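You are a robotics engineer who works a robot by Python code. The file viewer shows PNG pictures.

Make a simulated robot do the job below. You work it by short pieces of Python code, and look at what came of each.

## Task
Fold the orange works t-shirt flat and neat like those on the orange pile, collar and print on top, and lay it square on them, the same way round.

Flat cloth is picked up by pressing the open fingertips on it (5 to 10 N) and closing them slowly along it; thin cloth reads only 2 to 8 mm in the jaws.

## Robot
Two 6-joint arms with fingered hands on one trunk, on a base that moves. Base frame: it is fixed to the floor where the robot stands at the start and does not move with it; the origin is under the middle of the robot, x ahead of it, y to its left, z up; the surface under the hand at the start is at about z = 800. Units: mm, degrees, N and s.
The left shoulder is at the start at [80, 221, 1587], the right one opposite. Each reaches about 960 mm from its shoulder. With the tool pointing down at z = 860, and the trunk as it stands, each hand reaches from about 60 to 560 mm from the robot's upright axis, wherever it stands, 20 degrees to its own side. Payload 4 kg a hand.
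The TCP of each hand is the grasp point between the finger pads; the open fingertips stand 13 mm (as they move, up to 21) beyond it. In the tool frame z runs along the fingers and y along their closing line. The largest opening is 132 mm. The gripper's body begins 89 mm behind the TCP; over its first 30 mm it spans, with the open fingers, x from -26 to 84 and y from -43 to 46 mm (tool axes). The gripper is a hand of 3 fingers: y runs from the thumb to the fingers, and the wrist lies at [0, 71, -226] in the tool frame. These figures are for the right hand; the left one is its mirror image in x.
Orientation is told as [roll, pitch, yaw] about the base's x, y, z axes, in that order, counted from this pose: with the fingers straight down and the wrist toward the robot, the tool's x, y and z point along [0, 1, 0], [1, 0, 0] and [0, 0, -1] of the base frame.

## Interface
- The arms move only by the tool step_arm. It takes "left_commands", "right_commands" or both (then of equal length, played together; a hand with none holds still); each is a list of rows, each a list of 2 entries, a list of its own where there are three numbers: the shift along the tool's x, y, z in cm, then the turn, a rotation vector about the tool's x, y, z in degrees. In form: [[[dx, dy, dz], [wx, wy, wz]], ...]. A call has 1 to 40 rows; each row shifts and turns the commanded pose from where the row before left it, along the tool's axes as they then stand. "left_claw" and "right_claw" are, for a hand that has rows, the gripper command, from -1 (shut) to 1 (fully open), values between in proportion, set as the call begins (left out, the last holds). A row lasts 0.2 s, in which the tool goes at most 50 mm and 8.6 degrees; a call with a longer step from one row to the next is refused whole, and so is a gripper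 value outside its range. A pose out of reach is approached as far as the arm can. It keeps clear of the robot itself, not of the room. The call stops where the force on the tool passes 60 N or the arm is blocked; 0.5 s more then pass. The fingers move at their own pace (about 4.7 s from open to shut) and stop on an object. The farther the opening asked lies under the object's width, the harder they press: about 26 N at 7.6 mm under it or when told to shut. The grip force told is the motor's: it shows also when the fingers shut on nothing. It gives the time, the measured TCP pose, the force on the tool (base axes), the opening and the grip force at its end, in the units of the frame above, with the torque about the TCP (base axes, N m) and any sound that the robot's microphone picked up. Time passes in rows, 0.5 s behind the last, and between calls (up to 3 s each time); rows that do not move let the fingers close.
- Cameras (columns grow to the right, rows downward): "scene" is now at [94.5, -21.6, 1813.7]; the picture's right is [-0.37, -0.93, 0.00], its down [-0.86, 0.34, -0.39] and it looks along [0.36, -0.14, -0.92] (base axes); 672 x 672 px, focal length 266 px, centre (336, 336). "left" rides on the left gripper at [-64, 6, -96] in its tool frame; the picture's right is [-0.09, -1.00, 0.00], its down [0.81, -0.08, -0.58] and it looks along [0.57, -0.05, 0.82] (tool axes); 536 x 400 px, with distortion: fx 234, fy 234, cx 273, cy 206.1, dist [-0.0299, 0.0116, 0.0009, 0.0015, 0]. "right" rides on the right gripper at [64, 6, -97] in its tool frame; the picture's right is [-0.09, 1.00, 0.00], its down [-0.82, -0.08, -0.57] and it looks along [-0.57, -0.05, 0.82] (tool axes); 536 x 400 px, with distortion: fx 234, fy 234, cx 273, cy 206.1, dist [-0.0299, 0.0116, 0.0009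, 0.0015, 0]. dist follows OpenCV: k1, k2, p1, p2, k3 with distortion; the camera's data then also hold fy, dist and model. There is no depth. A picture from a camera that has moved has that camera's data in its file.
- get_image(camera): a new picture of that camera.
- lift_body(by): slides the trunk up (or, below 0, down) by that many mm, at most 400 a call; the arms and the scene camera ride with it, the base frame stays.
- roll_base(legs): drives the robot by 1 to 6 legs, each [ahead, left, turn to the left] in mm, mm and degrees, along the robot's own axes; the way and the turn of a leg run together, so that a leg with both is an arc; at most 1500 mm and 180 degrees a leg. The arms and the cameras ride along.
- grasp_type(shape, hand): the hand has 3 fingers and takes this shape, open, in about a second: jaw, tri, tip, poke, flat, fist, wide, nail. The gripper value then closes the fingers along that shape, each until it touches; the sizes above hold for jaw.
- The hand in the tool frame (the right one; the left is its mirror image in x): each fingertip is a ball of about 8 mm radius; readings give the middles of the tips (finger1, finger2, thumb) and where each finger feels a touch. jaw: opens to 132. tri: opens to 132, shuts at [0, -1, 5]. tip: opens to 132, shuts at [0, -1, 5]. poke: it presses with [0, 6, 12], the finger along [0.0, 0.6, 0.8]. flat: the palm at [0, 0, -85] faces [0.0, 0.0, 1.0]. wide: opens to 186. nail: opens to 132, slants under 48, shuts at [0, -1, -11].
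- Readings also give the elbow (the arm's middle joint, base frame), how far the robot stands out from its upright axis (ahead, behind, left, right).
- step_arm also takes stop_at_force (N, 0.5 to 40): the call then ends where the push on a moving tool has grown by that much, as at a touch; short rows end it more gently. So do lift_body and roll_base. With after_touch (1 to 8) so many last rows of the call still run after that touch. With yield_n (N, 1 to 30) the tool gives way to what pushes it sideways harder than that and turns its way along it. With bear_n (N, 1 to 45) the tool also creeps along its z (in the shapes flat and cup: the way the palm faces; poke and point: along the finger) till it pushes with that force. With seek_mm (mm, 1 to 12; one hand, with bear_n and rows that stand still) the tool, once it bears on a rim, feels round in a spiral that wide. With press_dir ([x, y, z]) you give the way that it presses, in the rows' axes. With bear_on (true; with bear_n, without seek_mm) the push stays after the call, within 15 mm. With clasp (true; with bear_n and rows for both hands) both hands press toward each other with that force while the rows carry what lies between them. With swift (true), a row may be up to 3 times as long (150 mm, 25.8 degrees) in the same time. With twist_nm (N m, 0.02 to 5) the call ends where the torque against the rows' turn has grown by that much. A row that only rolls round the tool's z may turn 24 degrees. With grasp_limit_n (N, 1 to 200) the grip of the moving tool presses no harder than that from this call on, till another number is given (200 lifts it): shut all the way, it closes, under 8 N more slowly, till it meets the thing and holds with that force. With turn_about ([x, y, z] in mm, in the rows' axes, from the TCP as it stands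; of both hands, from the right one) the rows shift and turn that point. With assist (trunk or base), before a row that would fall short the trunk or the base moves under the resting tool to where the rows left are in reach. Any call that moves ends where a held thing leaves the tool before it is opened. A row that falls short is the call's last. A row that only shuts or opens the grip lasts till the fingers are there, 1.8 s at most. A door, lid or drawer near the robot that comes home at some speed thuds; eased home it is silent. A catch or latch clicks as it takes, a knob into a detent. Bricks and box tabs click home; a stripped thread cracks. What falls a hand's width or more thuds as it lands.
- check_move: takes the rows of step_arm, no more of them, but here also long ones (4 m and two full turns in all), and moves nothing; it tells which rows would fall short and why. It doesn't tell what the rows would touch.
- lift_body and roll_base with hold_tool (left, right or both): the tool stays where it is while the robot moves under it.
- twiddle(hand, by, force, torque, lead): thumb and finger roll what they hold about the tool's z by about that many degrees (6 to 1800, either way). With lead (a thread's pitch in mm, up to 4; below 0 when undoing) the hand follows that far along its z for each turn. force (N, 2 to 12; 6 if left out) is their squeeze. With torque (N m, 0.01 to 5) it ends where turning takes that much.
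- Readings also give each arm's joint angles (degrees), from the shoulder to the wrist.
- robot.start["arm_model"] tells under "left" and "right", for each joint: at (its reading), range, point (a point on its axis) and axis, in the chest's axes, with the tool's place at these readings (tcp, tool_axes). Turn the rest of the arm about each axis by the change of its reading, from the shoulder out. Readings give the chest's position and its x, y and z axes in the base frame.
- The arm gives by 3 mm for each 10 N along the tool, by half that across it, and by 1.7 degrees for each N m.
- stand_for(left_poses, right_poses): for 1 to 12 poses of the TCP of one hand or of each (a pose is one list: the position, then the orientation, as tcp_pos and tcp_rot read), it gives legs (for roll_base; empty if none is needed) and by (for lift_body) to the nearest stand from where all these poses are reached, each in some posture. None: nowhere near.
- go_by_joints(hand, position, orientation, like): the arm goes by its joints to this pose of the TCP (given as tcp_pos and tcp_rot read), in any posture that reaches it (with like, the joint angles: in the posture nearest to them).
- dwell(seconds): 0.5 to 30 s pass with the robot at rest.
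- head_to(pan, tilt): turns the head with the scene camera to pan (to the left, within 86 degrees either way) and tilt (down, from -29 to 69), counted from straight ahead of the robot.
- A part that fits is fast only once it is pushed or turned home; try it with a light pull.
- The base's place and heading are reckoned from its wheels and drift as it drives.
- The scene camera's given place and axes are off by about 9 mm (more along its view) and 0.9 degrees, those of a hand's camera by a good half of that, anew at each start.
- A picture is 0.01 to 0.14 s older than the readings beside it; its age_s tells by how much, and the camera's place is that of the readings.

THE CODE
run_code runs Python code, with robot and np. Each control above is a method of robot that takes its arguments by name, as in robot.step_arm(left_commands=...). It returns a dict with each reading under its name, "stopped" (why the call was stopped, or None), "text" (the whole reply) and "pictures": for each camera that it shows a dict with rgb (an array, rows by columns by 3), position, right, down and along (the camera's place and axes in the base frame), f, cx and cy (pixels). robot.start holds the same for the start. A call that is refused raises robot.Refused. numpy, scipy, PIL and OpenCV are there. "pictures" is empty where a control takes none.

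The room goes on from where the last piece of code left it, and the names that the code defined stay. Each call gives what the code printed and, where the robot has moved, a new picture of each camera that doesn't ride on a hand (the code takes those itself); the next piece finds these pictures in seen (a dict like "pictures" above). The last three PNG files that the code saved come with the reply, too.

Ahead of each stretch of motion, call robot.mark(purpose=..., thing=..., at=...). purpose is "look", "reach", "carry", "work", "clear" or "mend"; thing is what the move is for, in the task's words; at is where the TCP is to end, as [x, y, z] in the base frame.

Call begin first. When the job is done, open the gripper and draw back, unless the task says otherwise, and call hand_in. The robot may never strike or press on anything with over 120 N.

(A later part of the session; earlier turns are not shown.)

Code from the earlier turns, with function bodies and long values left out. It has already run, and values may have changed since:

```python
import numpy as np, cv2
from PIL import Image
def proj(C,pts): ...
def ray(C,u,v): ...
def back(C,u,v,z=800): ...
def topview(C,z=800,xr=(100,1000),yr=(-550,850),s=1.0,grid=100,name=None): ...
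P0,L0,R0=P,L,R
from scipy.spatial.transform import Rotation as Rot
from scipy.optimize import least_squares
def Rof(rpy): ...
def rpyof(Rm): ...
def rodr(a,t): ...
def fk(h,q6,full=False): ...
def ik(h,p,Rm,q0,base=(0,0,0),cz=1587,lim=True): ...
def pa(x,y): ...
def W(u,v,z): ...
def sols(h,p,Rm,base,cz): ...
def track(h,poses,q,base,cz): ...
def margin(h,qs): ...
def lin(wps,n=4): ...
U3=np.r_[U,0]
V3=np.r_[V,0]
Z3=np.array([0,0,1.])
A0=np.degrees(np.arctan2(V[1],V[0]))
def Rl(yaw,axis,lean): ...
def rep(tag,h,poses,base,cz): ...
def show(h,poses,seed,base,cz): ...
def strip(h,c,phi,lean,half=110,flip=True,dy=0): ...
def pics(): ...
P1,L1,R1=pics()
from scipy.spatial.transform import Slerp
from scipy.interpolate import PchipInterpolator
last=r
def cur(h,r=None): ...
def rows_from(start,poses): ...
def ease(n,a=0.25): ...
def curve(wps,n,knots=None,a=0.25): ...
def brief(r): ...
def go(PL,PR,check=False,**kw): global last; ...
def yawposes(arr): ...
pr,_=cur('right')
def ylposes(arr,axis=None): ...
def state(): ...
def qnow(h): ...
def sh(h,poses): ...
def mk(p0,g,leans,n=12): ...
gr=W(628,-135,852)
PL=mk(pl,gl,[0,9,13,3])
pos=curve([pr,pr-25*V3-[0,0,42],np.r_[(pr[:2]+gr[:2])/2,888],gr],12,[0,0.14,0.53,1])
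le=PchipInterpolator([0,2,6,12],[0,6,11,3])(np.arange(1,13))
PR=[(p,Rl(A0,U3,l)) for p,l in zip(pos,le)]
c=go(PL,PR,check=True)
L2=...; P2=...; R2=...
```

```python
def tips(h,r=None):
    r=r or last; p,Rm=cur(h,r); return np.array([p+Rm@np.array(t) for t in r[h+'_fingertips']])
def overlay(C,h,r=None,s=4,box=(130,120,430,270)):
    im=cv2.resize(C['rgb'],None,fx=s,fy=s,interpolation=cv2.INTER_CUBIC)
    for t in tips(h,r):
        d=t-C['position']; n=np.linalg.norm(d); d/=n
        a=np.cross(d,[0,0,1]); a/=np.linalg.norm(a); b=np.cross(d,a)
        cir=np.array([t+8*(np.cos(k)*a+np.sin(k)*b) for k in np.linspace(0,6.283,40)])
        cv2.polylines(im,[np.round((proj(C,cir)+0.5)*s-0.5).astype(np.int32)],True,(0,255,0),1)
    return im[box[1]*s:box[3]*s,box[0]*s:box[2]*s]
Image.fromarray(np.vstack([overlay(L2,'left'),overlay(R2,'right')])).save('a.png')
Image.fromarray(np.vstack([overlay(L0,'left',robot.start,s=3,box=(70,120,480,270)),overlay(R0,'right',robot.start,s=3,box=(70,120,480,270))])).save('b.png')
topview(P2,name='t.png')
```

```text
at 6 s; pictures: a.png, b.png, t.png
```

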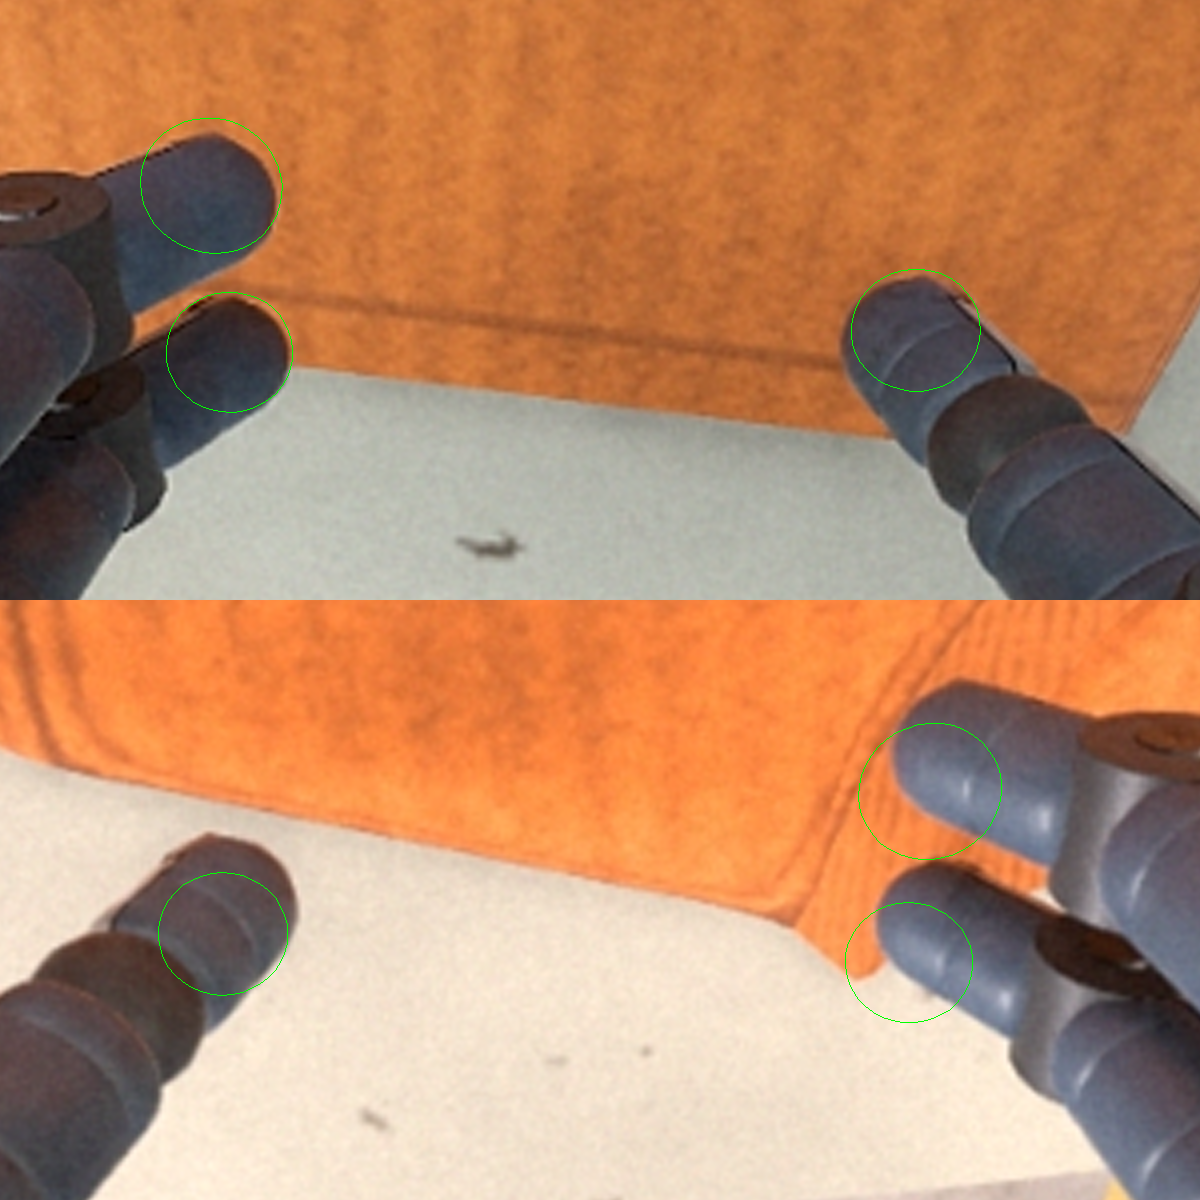

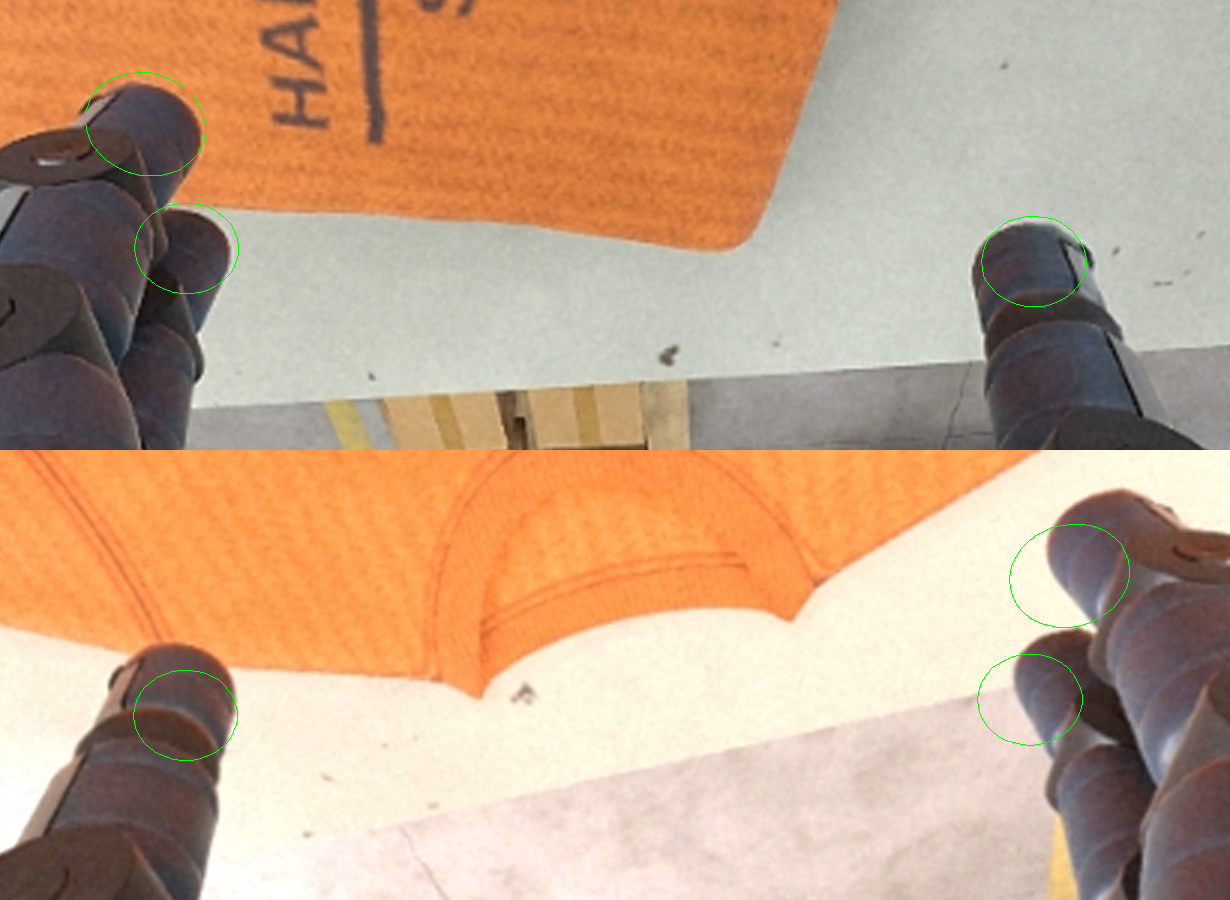

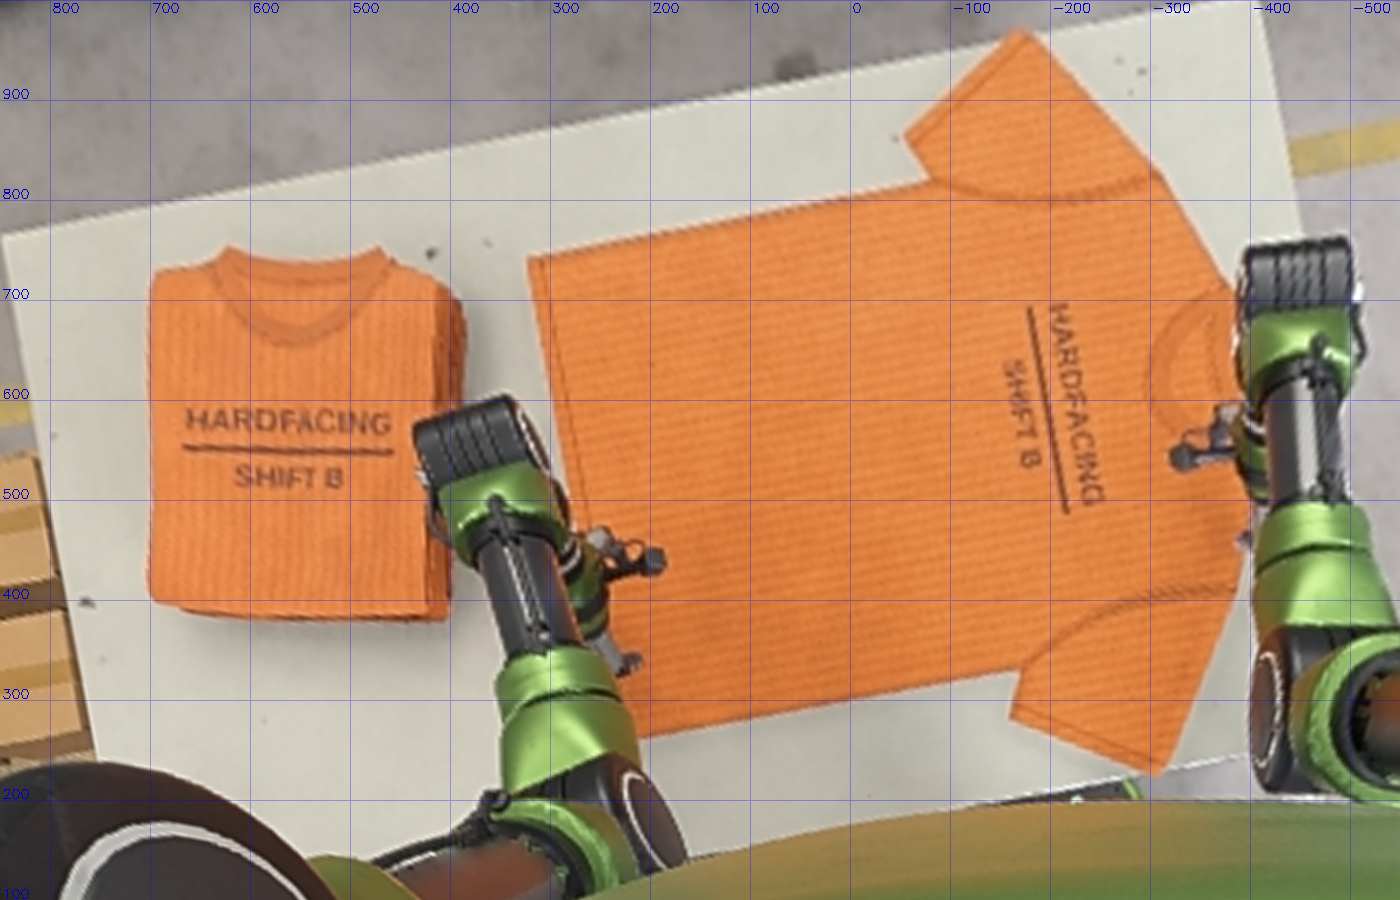

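```python
VIEWS=dict(P0=('scene',P0,0),P1=('scene',P1,1),P2=('scene',P2,1),L0=('left',L0,0),L1=('left',L1,1),L2=('left',L2,1),R0=('right',R0,0),R1=('right',R1,1),R2=('right',R2,1))
def o(v,x,y,z=800): return (v,proj(VIEWS[v][1],np.array([x,y,z],float)))
def cent(v,uv,rad=4):
    g=VIEWS[v][1]['rgb'].astype(float).mean(2); u,w=int(round(uv[0])),int(round(uv[1]))
    pa_=g[w-rad:w+rad+1,u-rad:u+rad+1]; d=np.median(pa_)-pa_; d=np.clip(d-0.35*d.max(),0,None)
    yy,xx=np.mgrid[-rad:rad+1,-rad:rad+1]; return np.array([u+(d*xx).sum()/d.sum(),w+(d*yy).sum()/d.sum()])
def sp(v,x,y,z=800):
    _,uv=o(v,x,y,z); c=cent(v,uv,2 if v[0]=='P' else 4)
    return (v,c if np.linalg.norm(c-uv)<2.5 else uv)
OBS={'S1':(0,[sp('R0',566,-404),sp('R1',564,-408),sp('P1',573,-422)]),
'S2':(0,[sp('R0',448,-449),sp('R1',446,-452),sp('R2',447,-451),sp('P1',458,-466),sp('P0',457,-466)]),
'S3':(0,[sp('R0',422,-490),sp('R1',420,-493),sp('R2',421.5,-493)]),
'S4':(0,[sp('R0',502,-474),sp('R1',500,-477),sp('R2',502,-477.5)]),
'S5':(0,[sp('R1',921,-272),sp('P2',928,-292)]),'S6':(0,[sp('R1',933,-249),sp('P2',938,-270)]),
'S7':(0,[sp('L2',359,325),sp('P1',365,304),sp('P0',361,306)]),
'S8':(0,[sp('L0',396,768,835),sp('L1',391,745,845),sp('P2',397,763)]),
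'S9':(0,[sp('L0',289,608,835),sp('L1',288,592,845),sp('P2',279,586)]),
'S10':(0,[sp('L1',170,454,845),sp('P1',143,427),sp('P0',139,430)]),
'colN':(2,[o('R0',543,-405),o('R1',540,-407),o('R2',544,-407),o('P1',549,-420),o('P0',548,-420)]),
'colF':(2,[o('R0',699,-375),o('R1',695,-378),o('P1',708,-391)]),
'shN':(2,[o('R1',392,-372),o('R2',397,-372),o('P1',411,-388)]),
'shF':(2,[o('R0',819,-290),o('R1',818,-293),o('P1',824,-311),o('P0',824,-310)]),
'hemN':(2,[o('L2',244,250),o('P1',257,234),o('P0',253,236)]),
'pline':(None,[o('L0',531,662,835),o('P0',548,663),o('P2',553,668)]),
'pS':(None,[o('L0',500,609,835),o('L1',500,604,845),o('P0',519,612),o('P2',523,616)]),
}
TIPO=[]
for v,h,rr,offs,s in (('L2','left',last,[(0,10),(0,4),(-5,5)],4),('R2','right',last,[(30,-42),(30,-42),(8,-38)],4),('L0','left',robot.start,[(-3,8),(-5,5),(-3,5)],3),('R0','right',robot.start,[(36,-34),(34,-26),(-2,-26)],3)):
    for t,of in zip(tips(h,rr),offs): TIPO.append((v,t,proj(VIEWS[v][1],t)+np.array(of)/s))
def corr(C,x):
    M=np.array([C['right'],C['down'],C['along']]).T; M2=M@Rot.from_rotvec(np.radians(x[3:])).as_matrix()
    D=dict(C); D['position']=C['position']+M@x[:3]; D['right'],D['down'],D['along']=M2.T; return D
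CN=['scene','left','right']
def bundle(zt=800,zs=10):
    names=list(OBS); ne=max(v[2] for v in VIEWS.values())+1; eps=[e for e in range(ne) if e!=1]
    x0=np.r_[np.zeros(18),zt,np.zeros(3*len(eps)),np.concatenate([back(VIEWS[OBS[n][1][0][0]][1],*OBS[n][1][0][1],z=800 if OBS[n][0] is not None else 850) for n in names])]
    k0=19+3*len(eps)
    def res(x):
        CC={v:corr(C,x[6*CN.index(c):6*CN.index(c)+6]) for v,(c,C,e) in VIEWS.items()}
        out=[x[0:3]/[6,6,10],x[3:6]/0.7,x[6:9]/4,x[9:12]/0.45,x[12:15]/4,x[15:18]/0.45,[(x[18]-zt)/zs]]
        for i in range(len(eps)): out.append(x[19+3*i:22+3*i]/[6,6,0.5])
        for i,n in enumerate(names):
            X=x[k0+3*i:k0+3*i+3]
            if OBS[n][0] is not None: out.append([(X[2]-x[18]-OBS[n][0])/0.5])
            for v,uv in OBS[n][1]:
                e=VIEWS[v][2]; Y=X
                if e!=1:
                    d=x[19+3*eps.index(e):22+3*eps.index(e)]; Y=rodr(Z3,np.radians(d[2]))@X+[d[0],d[1],0]
                out.append((proj(CC[v],Y)-uv)/(0.5 if v[0]=='P' else 1.2))
        for v,t,uv in TIPO: out.append((proj(CC[v],t)-uv)/2)
        return np.concatenate(out)
    s=least_squares(res,x0,loss='soft_l1'); x=s.x
    print('cost',s.cost,len(s.fun),np.abs(s.fun).max()); print(x[:18].reshape(3,6).round(2),'z',x[18],x[19:k0].round(2))
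    PT={n:x[k0+3*i:k0+3*i+3] for i,n in enumerate(names)}
    for n in PT: print(n,PT[n].round(1))
    return {c:x[6*i:6*i+6] for i,c in enumerate(CN)},PT,x[18]
CAL,PT,ZT=bundle()
```

```text
cost 16.80537250590567 171 1.7281999073056795
[[  0.32  -0.14 -11.73  -0.53  -0.49   0.28]
 [ -0.04  -0.32  -0.38   0.24   0.21  -0.04]
 [ -2.61   4.08   4.78  -0.14   0.09   0.16]] z 800.883682804699 [-0.99  0.87  0.2 ]
S1 [ 563.9 -410.9  800.9]
S2 [ 446.5 -455.7  800.9]
S3 [ 420.3 -497.   800.9]
S4 [ 500.2 -481.8  800.9]
S5 [ 918.5 -279.8  800.9]
S6 [ 931.  -256.6  800.9]
S7 [357.7 323.1 800.9]
S8 [392.1 793.  800.9]
S9 [271.3 612.9 800.9]
S10 [131.6 449.8 800.8]
colN [ 540.3 -410.7  802.8]
colF [ 694.8 -382.3  802.9]
shN [ 397.7 -376.1  803. ]
shF [ 814.4 -299.7  802.9]
hemN [246.2 248.  802.9]
pline [526.3 647.1 855.9]
pS [498.8 600.6 850.1]
at 6 s; pictures: none, as the robot has not moved
```

```python
def cpics(): return [corr(C,CAL[c]) for c,C in zip(CN,pics())]
P1c=corr(P1,CAL['scene']); P2c=corr(P2,CAL['scene'])
def fix(x,y,C=P1,Cc=P1c,z=803): return back(Cc,*proj(C,np.array([x,y,800.])),z=z)[:2]
pts=dict(hemF=fix(742,324),hemN=fix(257,234),pitF=fix(818,-79),pitN=fix(331,-170),slF1=fix(864,-52),slF2=fix(972,-172),slN1=fix(282,-159),slN2=fix(224,-312),shF=fix(824,-311),shN=fix(411,-388),colN=fix(549,-420),colF=fix(708,-391),lineF=fix(692,-178),lineN=fix(486,-217))
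O=(pts['hemF']+pts['hemN'])/2
top=(pts['shF']+pts['shN']+pts['colF']+pts['colN'])/4
U=(top-O)/np.linalg.norm(top-O); V=np.array([-U[1],U[0]]); U3=np.r_[U,0];V3=np.r_[V,0]; A0=np.degrees(np.arctan2(V[1],V[0]))
print(O,U,V,A0)
for k,p in pts.items(): print(k,p.round(0),round((p-O)@U),round((p-O)@V))
def uvview(C,z=803,ur=(-100,800),vr=(-420,420),s=1.4,grid=50,name=None):
    us=np.arange(ur[0],ur[1],1/s); vs=np.arange(vr[1],vr[0],-1/s)
    Vv,Uu=np.meshgrid(vs,us,indexing='ij')
    X=O+Uu[...,None]*U+Vv[...,None]*V
    uv=proj(C,np.concatenate([X,np.full(Uu.shape+(1,),z)],-1)).astype(np.float32)
    im=np.ascontiguousarray(cv2.remap(C['rgb'],uv[...,0],uv[...,1],cv2.INTER_CUBIC)); ov=im.copy()
    for v in range(int(np.ceil(vr[0]/grid))*grid,vr[1]+1,grid):
        r_=int(round((vr[1]-v)*s)); cv2.line(ov,(0,r_),(im.shape[1],r_),(0,0,255),1)
        for I in (im,ov): cv2.putText(I,str(v),(2,r_-2),0,0.45,(0,0,200),1)
    for u in range(int(np.ceil(ur[0]/grid))*grid,ur[1]+1,grid):
        c_=int(round((u-ur[0])*s)); cv2.line(ov,(c_,0),(c_,im.shape[0]),(0,0,255),1)
        for I in (im,ov): cv2.putText(I,str(u),(c_+2,12),0,0.45,(0,0,200),1)
    im=cv2.addWeighted(im,0.78,ov,0.22,0)
    if name: Image.fromarray(im).save(name)
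    return im
uvview(P1c,name='t.png')
topview(P2c,z=852,xr=(300,800),yr=(320,780),s=2,grid=50,name='a.png')
brief(last)
```

```text
[491.45648949 294.78105076] [ 0.17882494 -0.98388091] [0.98388091 0.17882494] 10.301323496691285
hemF [736. 339.] 0 249
hemN [247. 250.] 0 -249
pitF [809. -68.] 413 247
pitN [ 320. -158.] 415 -249
slF1 [855. -41.] 395 298
slF2 [ 961. -161.] 533 381
slN1 [ 271. -147.] 396 -296
slN2 [ 212. -301.] 536 -381
shF [ 813. -300.] 643 210
shN [ 400. -377.] 645 -210
colN [ 538. -409.] 701 -80
colF [ 696. -380.] 701 81
lineF [ 682. -167.] 488 105
lineN [ 476. -206.] 490 -105
t 5.5 stopped None
left [366.2 225.1 852.8] uv 46.2 -135.7 [0.1, -2.9, 11.0] F [0.0, -0.5, -0.2] T [0.08, 0.01, 0.01] w 72.0 0.0 [[-11.9, 44.0, 5.2], [11.9, 44.3, 4.2], [0.1, -45.3, 4.5]] [12.5, 3.1, 0.0, 70.7, -8.0, -110.0, -12.7]
right [ 479.6 -363.9  852.3] uv 645.9 -129.5 [0.1, -3.2, 11.0] F [0.6, 0.5, 0.4] T [-0.06, 0.1, 0.0] w 71.8 0.1 [[11.8, 43.9, 5.0], [-12.8, 43.9, 4.2], [0.2, -45.3, 4.2]] [11.9, 2.6, 0.0, 71.2, -7.4, -109.8, -12.2]
chest [44.0, -145.8, 1586.7]
at 6 s; pictures: t.png, a.png
```

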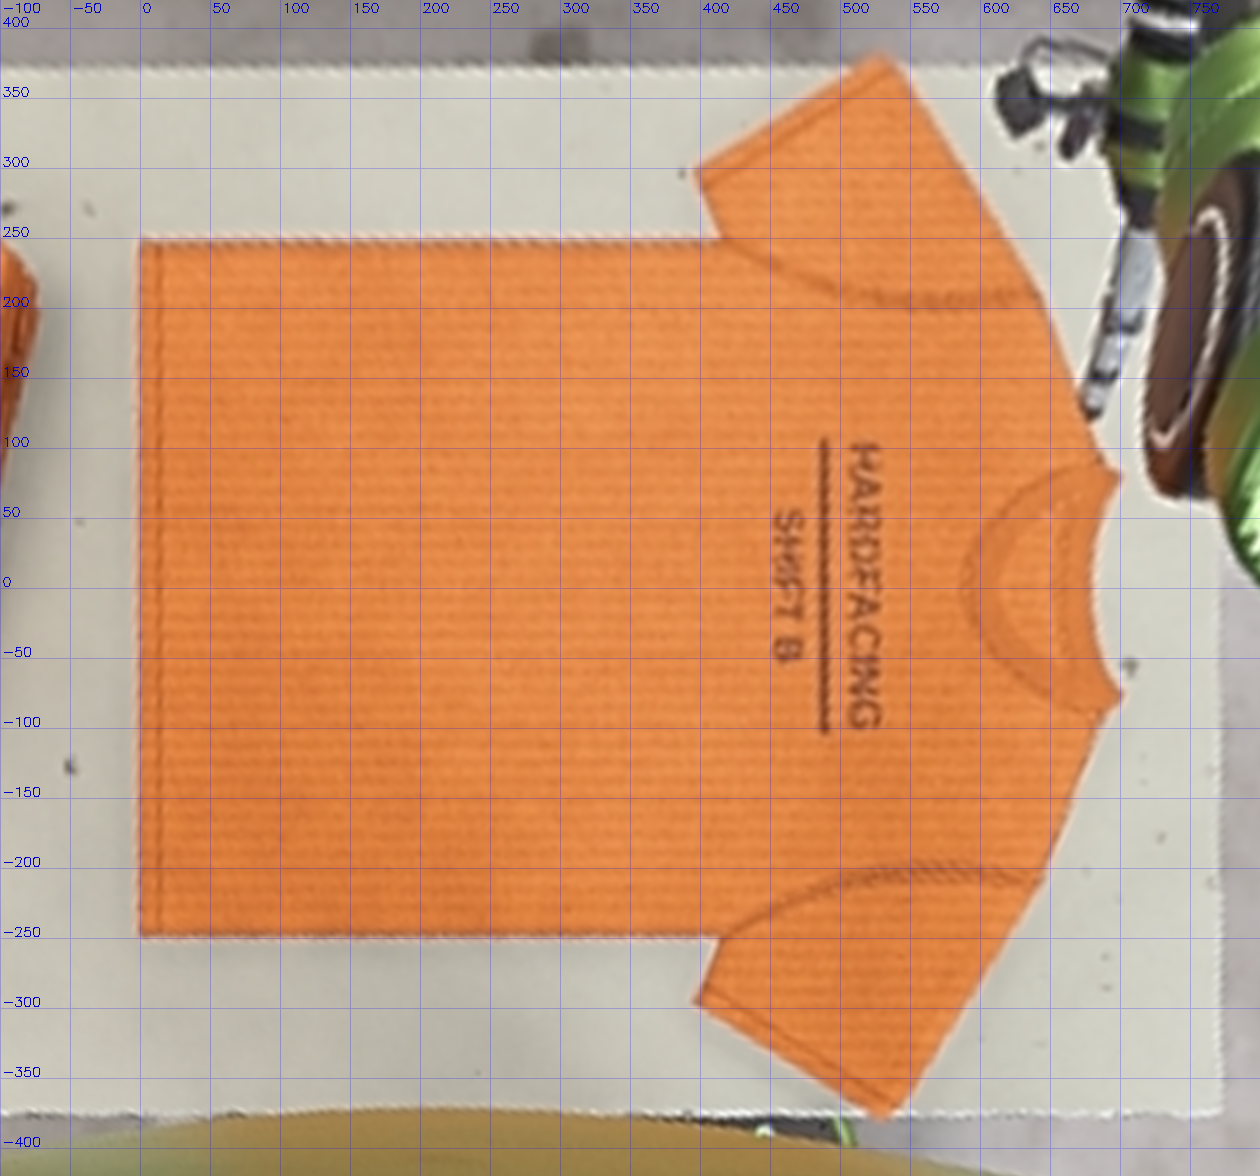

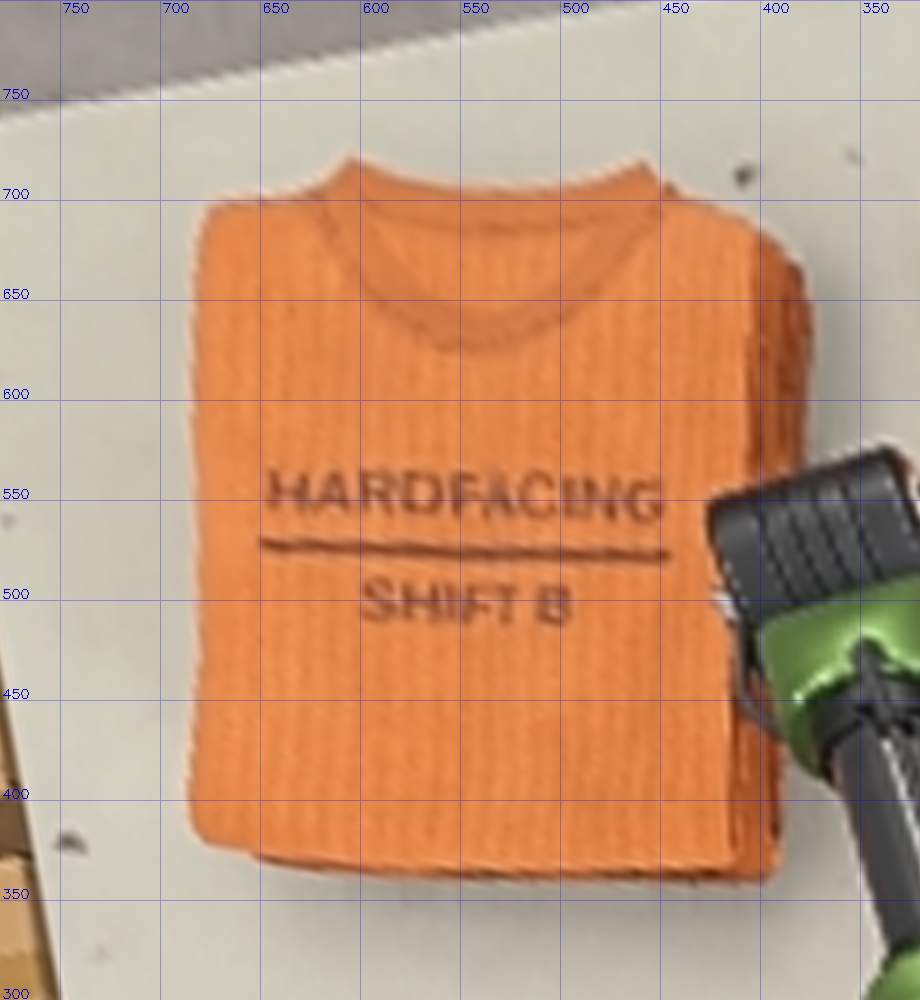

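```python
def seg(h,p1,R1,n,a=0.3):
    p0,R0_=cur(h); s=Slerp([0,1],Rot.from_matrix([R0_,R1])); e=np.clip(ease(n,a),0,1)
    return [(p0+(np.array(p1)-p0)*t,s(t).as_matrix()) for t in e]
Rv=Rof([0,0,A0])
robot.mark(purpose='reach',thing='orange works t-shirt, near side fold line',at=[float(x) for x in W(28,-138,815)])
go(seg('left',W(28,-138,822),Rv,4),seg('right',W(633,-138,822),Rv,4))
ZR=[[0,0,0],[0,0,0]]
def still(n,**kw):
    global last
    last=robot.step_arm(left_commands=[ZR]*n,right_commands=[ZR]*n,**kw); brief(last); return last
r=still(6,bear_n=7)
print(r['text'])
def hands(name='h.png'):
    global Pn,Ln,Rn
    Pn,Ln,Rn=cpics()
    Image.fromarray(np.hstack([Ln['rgb'],Rn['rgb']])).resize((1608,600),Image.LANCZOS).save(name)
hands()
```

```text
t 7.0 stopped None
left [360.8 242.8 822. ] uv 27.8 -137.8 [0.0, -0.1, 10.6] F [0.3, -0.8, 0.7] T [0.14, 0.03, -0.02] w 72.0 0.0 [[-11.9, 44.0, 5.2], [11.9, 44.3, 4.2], [0.1, -45.3, 4.5]] [14.9, 8.3, 0.0, 57.9, -10.0, -104.8, -14.4]
right [ 469.  -352.8  821.8] uv 633.1 -137.9 [0.2, 0.0, 10.1] F [0.6, 0.5, 0.0] T [-0.07, 0.1, 0.01] w 71.8 0.1 [[11.8, 43.9, 5.0], [-12.8, 43.9, 4.2], [0.2, -45.3, 4.2]] [10.0, 5.7, 0.0, 61.2, -6.0, -106.3, -8.9]
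chest [44.3, -145.7, 1586.7]
t 8.9 stopped None
left [361.6 242.9 815.3] uv 27.8 -137.0 [0.0, -0.2, 10.6] F [0.1, -0.2, 7.4] T [0.04, 0.11, 0.01] w 71.8 0.1 [[-11.9, 44.0, 5.2], [11.9, 44.3, 4.2], [-0.3, -45.9, 4.0]] [14.8, 9.2, 0.0, 55.3, -9.9, -103.1, -14.0]
right [ 469.4 -352.5  815.3] uv 632.9 -137.5 [0.2, -0.4, 10.2] F [-1.1, 0.9, 7.4] T [-0.05, -0.17, 0.01] w 72.5 0.0 [[11.8, 43.9, 5.0], [-12.8, 43.9, 4.2], [0.2, -45.3, 4.2]] [10.0, 6.4, 0.0, 59.1, -5.9, -104.6, -8.7]
chest [42.8, -145.8, 1586.8]
time_s: 8.9
left_tcp_pos: [361.6, 242.9, 815.3]
left_tcp_rot: [0.0, -0.2, 10.6]
left_force: [0.1, -0.2, 7.4]
left_mean force: [0.29, -0.59, 4.03]
left_ft_torque: [0.04, 0.11, 0.01]
left_grip_width: 71.8
left_finger_force: 0.1
left_shape: jaw
left_fingertips: [[-11.9, 44.0, 5.2], [11.9, 44.3, 4.2], [-0.3, -45.9, 4.0]]
left_joint angles: [14.8, 9.2, 0.0, 55.3, -9.9, -103.1, -14.0]
left_elbow: [166.0, 128.0, 1223.0]
right_tcp_pos: [469.4, -352.5, 815.3]
right_tcp_rot: [0.2, -0.4, 10.2]
right_force: [-1.1, 0.9, 7.4]
right_mean force: [0.08, 0.91, 3.43]
right_ft_torque: [-0.05, -0.17, 0.01]
right_grip_width: 72.5
right_finger_force: 0.0
right_shape: jaw
right_fingertips: [[11.8, 43.9, 5.0], [-12.8, 43.9, 4.2], [0.2, -45.3, 4.2]]
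right_joint angles: [10.0, 6.4, 0.0, 59.1, -5.9, -104.6, -8.7]
right_elbow: [241.0, -346.1, 1218.0]
left joints allow a turn about the tool's z of: [150.0, -190.0]
right joints allow a turn about the tool's z of: [180.0, -160.0]
trunk travel left (down, up): [-839.0, 1.0]
robot x, y, heading: [37.6, -146.5, 10.9]
stands out: [520.0, 290.0, 370.0, 330.0]
chest position: [42.8, -145.8, 1586.8]
chest axes: [[0.9817, 0.1907, -0.0008], [-0.1907, 0.9817, -0.0001], [0.0007, 0.0003, 1.0]]
head pan, tilt: [-21.5, 67.0]
at 9 s; pictures: scene, h.png
```

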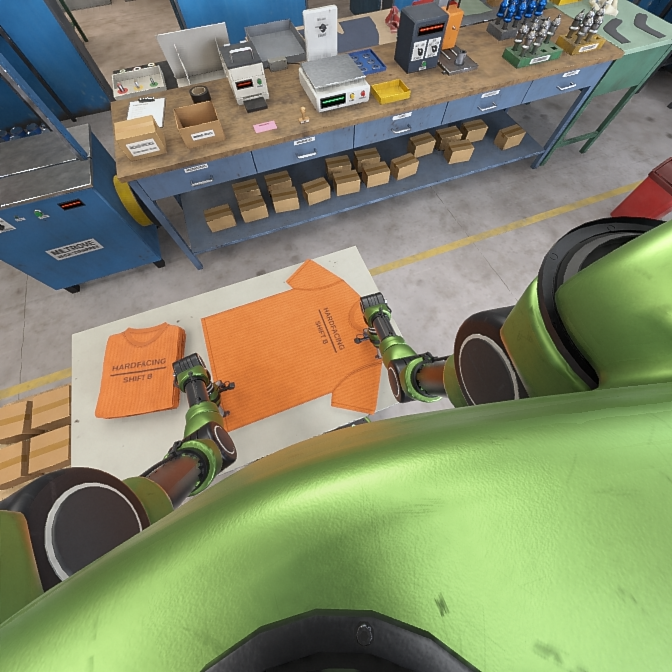

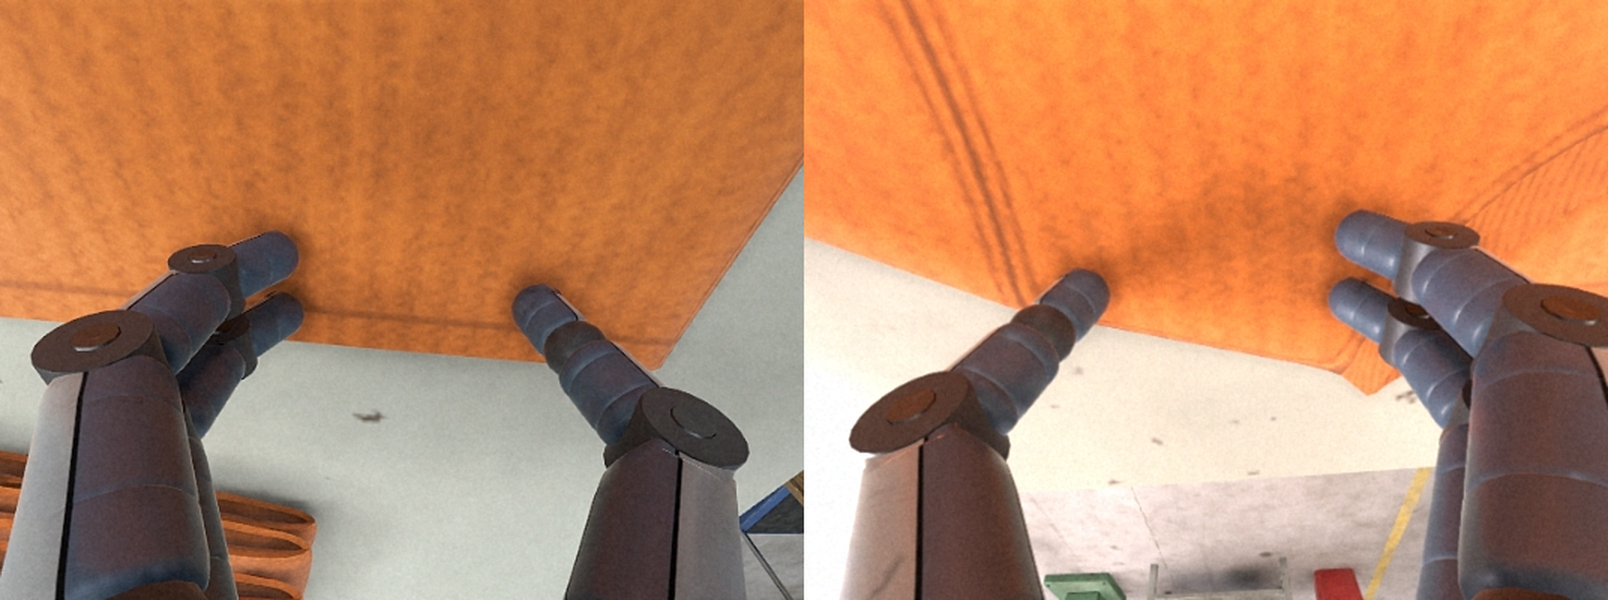

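```python
robot.mark(purpose='work',thing='orange works t-shirt, near side fold',at=[float(x) for x in W(28,-138,815)])
last=robot.step_arm(left_commands=[ZR]*15,right_commands=[[[0,0,0],[-0.45,0,0]]]+[ZR]*14,left_claw=-1,right_claw=-1,bear_n=7); brief(last)
print([l for l in last['text'].split('\n') if 'touch' in l or 'feel' in l])
hands(); uvview(Pn,name='t.png')
```

```text
t 13.0 stopped None
left [363.6 243.6 816.6] uv 27.5 -134.9 [0.0, -0.3, 10.6] F [2.6, -1.0, 9.7] T [0.02, 0.05, 0.0] w 2.4 8.7 [[-11.6, 8.8, 5.6], [12.2, 9.3, 5.4], [-0.3, -14.3, 5.1]] [14.8, 9.3, 0.0, 55.5, -9.9, -103.3, -14.1]
right [ 471.9 -352.5  816.1] uv 633.4 -135.0 [0.2, -0.7, 10.2] F [2.8, 1.6, 9.5] T [-0.03, 0.02, -0.01] w 0.0 0.0 [[12.0, 11.9, 6.3], [-12.1, 11.8, 5.7], [-0.5, -7.3, 4.6]] [10.0, 6.4, 0.0, 59.3, -5.8, -104.5, -8.7]
chest [43.6, -146.0, 1586.8]
[]
at 13 s; pictures: scene, h.png, t.png
```

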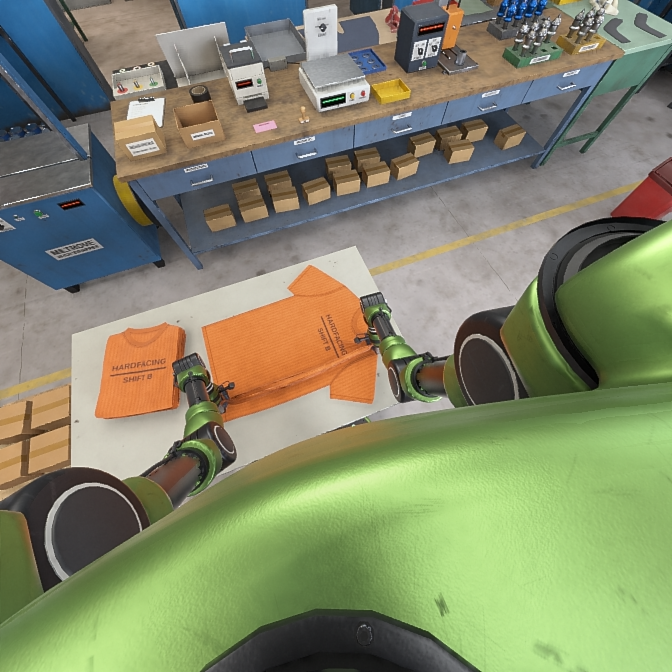

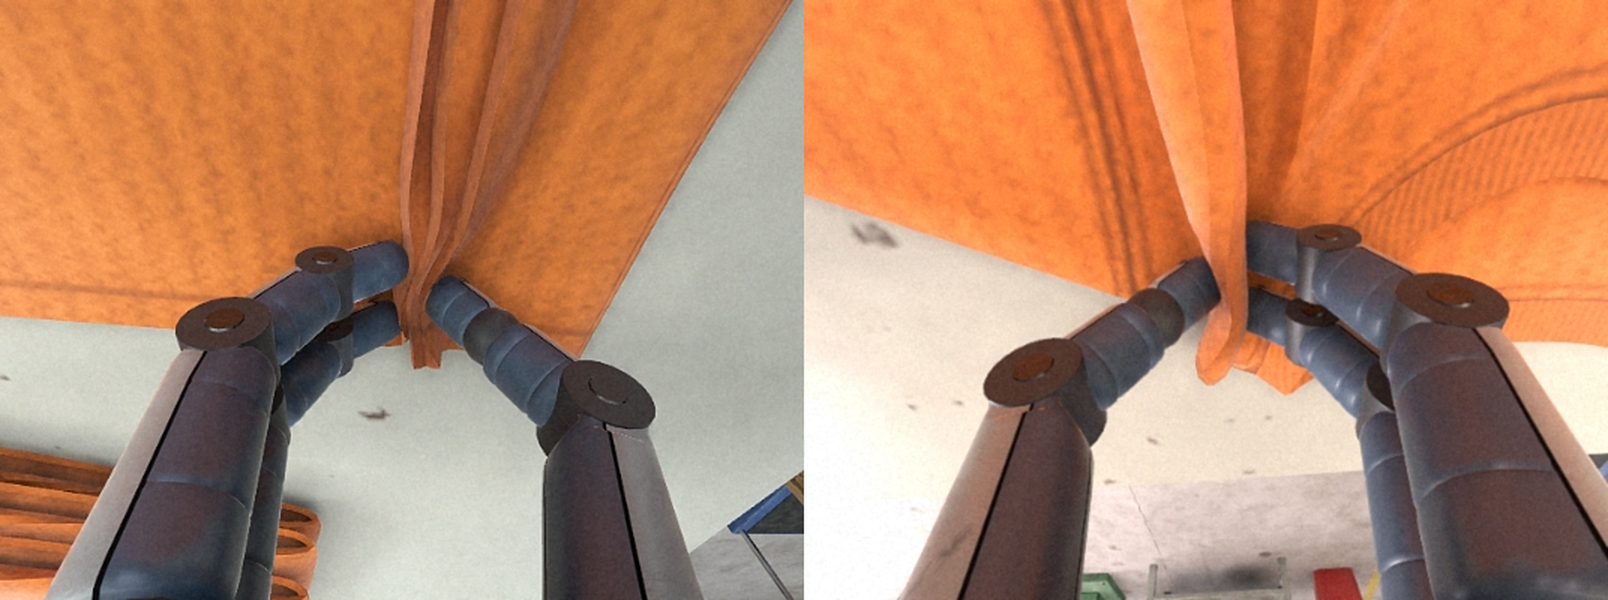

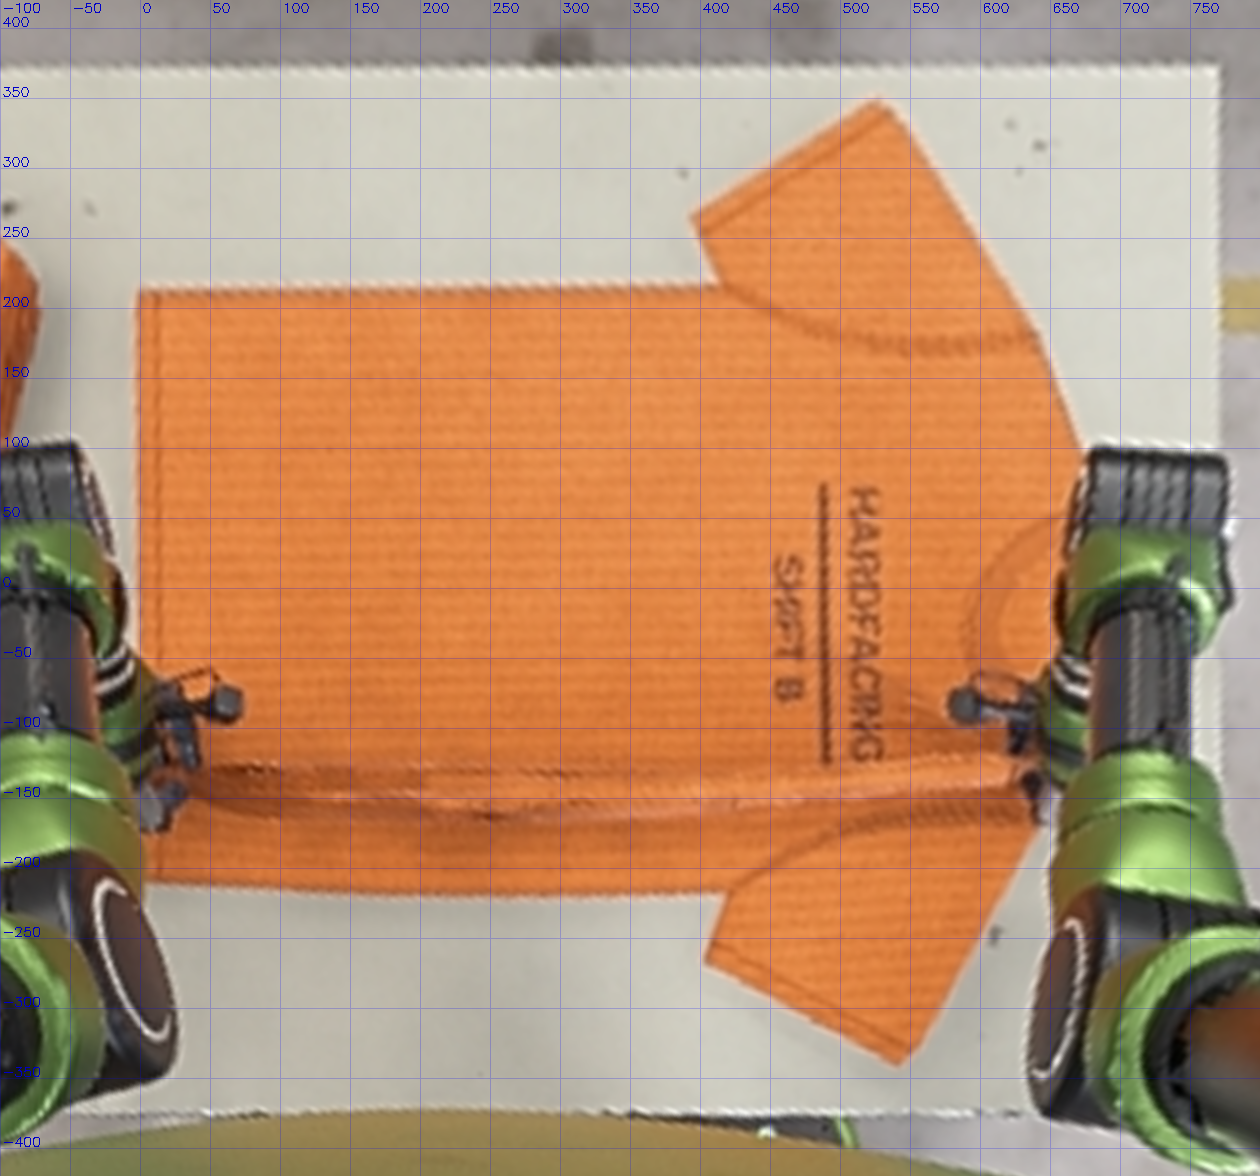

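```python
last=robot.dwell(seconds=0.5); brief(last)
def uvof(h):
    p,_=cur(h); return (p[:2]-O)@U,(p[:2]-O)@V,p[2]
def both(arr,uL,uR,yl,yr):
    # arr rows: v,z,lean,spread
    return [(W(uL-s/2,v,z),Rl(yl,U3,l)) for v,z,l,s in arr],[(W(uR+s/2,v,z),Rl(yr,U3,l)) for v,z,l,s in arr]
uL,uR=uvof('left')[0],uvof('right')[0]
arr=curve([(-135,816.5,0.5,0),(-122,845,5,1),(-20,950,24,2),(100,1060,42,3)],22,[0,0.1,0.53,1])
PL,PR=both(arr,uL,uR,A0+0.3,A0)
c=go(PL,PR,check=True)
if 'short' not in c['text'] and last['right_finger_force']>5:
    robot.mark(purpose='work',thing='orange works t-shirt, near side fold',at=[float(x) for x in PL[-1][0]])
    go(PL,PR); hands(); uvview(Pn,name='t.png')
    Image.fromarray(Pn['rgb']).crop((150,220,450,460)).resize((1200,960),Image.BICUBIC).save('a.png')
```

```text
t 17.0 stopped None
left [362.1 243.3 815.4] uv 27.5 -136.5 [0.0, -0.2, 10.6] F [0.8, -1.5, 6.1] T [0.09, 0.04, 0.0] w 4.6 26.3 [[-12.2, 6.5, 5.1], [12.7, 7.0, 5.9], [0.0, -12.1, 2.5]] [14.8, 9.3, 0.0, 55.4, -9.9, -103.2, -14.1]
right [ 470.9 -352.5  815.3] uv 633.2 -136.0 [0.1, -0.6, 10.2] F [1.8, 1.0, 7.3] T [-0.02, 0.08, -0.01] w 0.0 25.9 [[11.3, 11.0, 5.6], [-11.9, 10.4, 4.7], [0.0, -5.5, 4.0]] [10.0, 6.3, 0.0, 59.2, -5.9, -104.5, -8.7]
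chest [43.7, -145.7, 1586.8]
every row is in reach
left fingertips at the last pose, as now bent (base frame): [[604.0, 275.0, 1059.0], [599.0, 299.0, 1059.0], [586.0, 284.0, 1048.0]]
right fingertips at the last pose, as now bent (base frame): [[711.0, -297.0, 1060.0], [715.0, -321.0, 1060.0], [700.0, -312.0, 1050.0]]
t 22.7 stopped None
left [ 593.7  285.8 1057.9] uv 27.1 99.0 [-0.3, -41.7, 10.7] F [1.1, -3.2, -0.3] T [0.37, 0.14, 0.26] w 3.4 26.4 [[-12.4, 8.0, 4.8], [11.9, 7.9, 4.5], [-0.1, -10.3, 3.6]] [12.7, 11.8, 0.0, 92.4, 0.7, -102.5, -13.0]
right [ 702.3 -311.5 1056.8] uv 634.2 99.0 [0.0, -41.7, 10.6] F [-0.1, 1.0, -2.2] T [0.09, -0.16, -0.06] w 0.0 25.5 [[11.3, 11.0, 5.6], [-12.1, 12.4, 4.9], [0.0, -4.8, 3.8]] [8.7, 9.8, 0.0, 94.9, 0.2, -102.9, -8.2]
chest [45.5, -145.4, 1586.7]
at 23 s; pictures: scene, h.png, t.png, a.png
```

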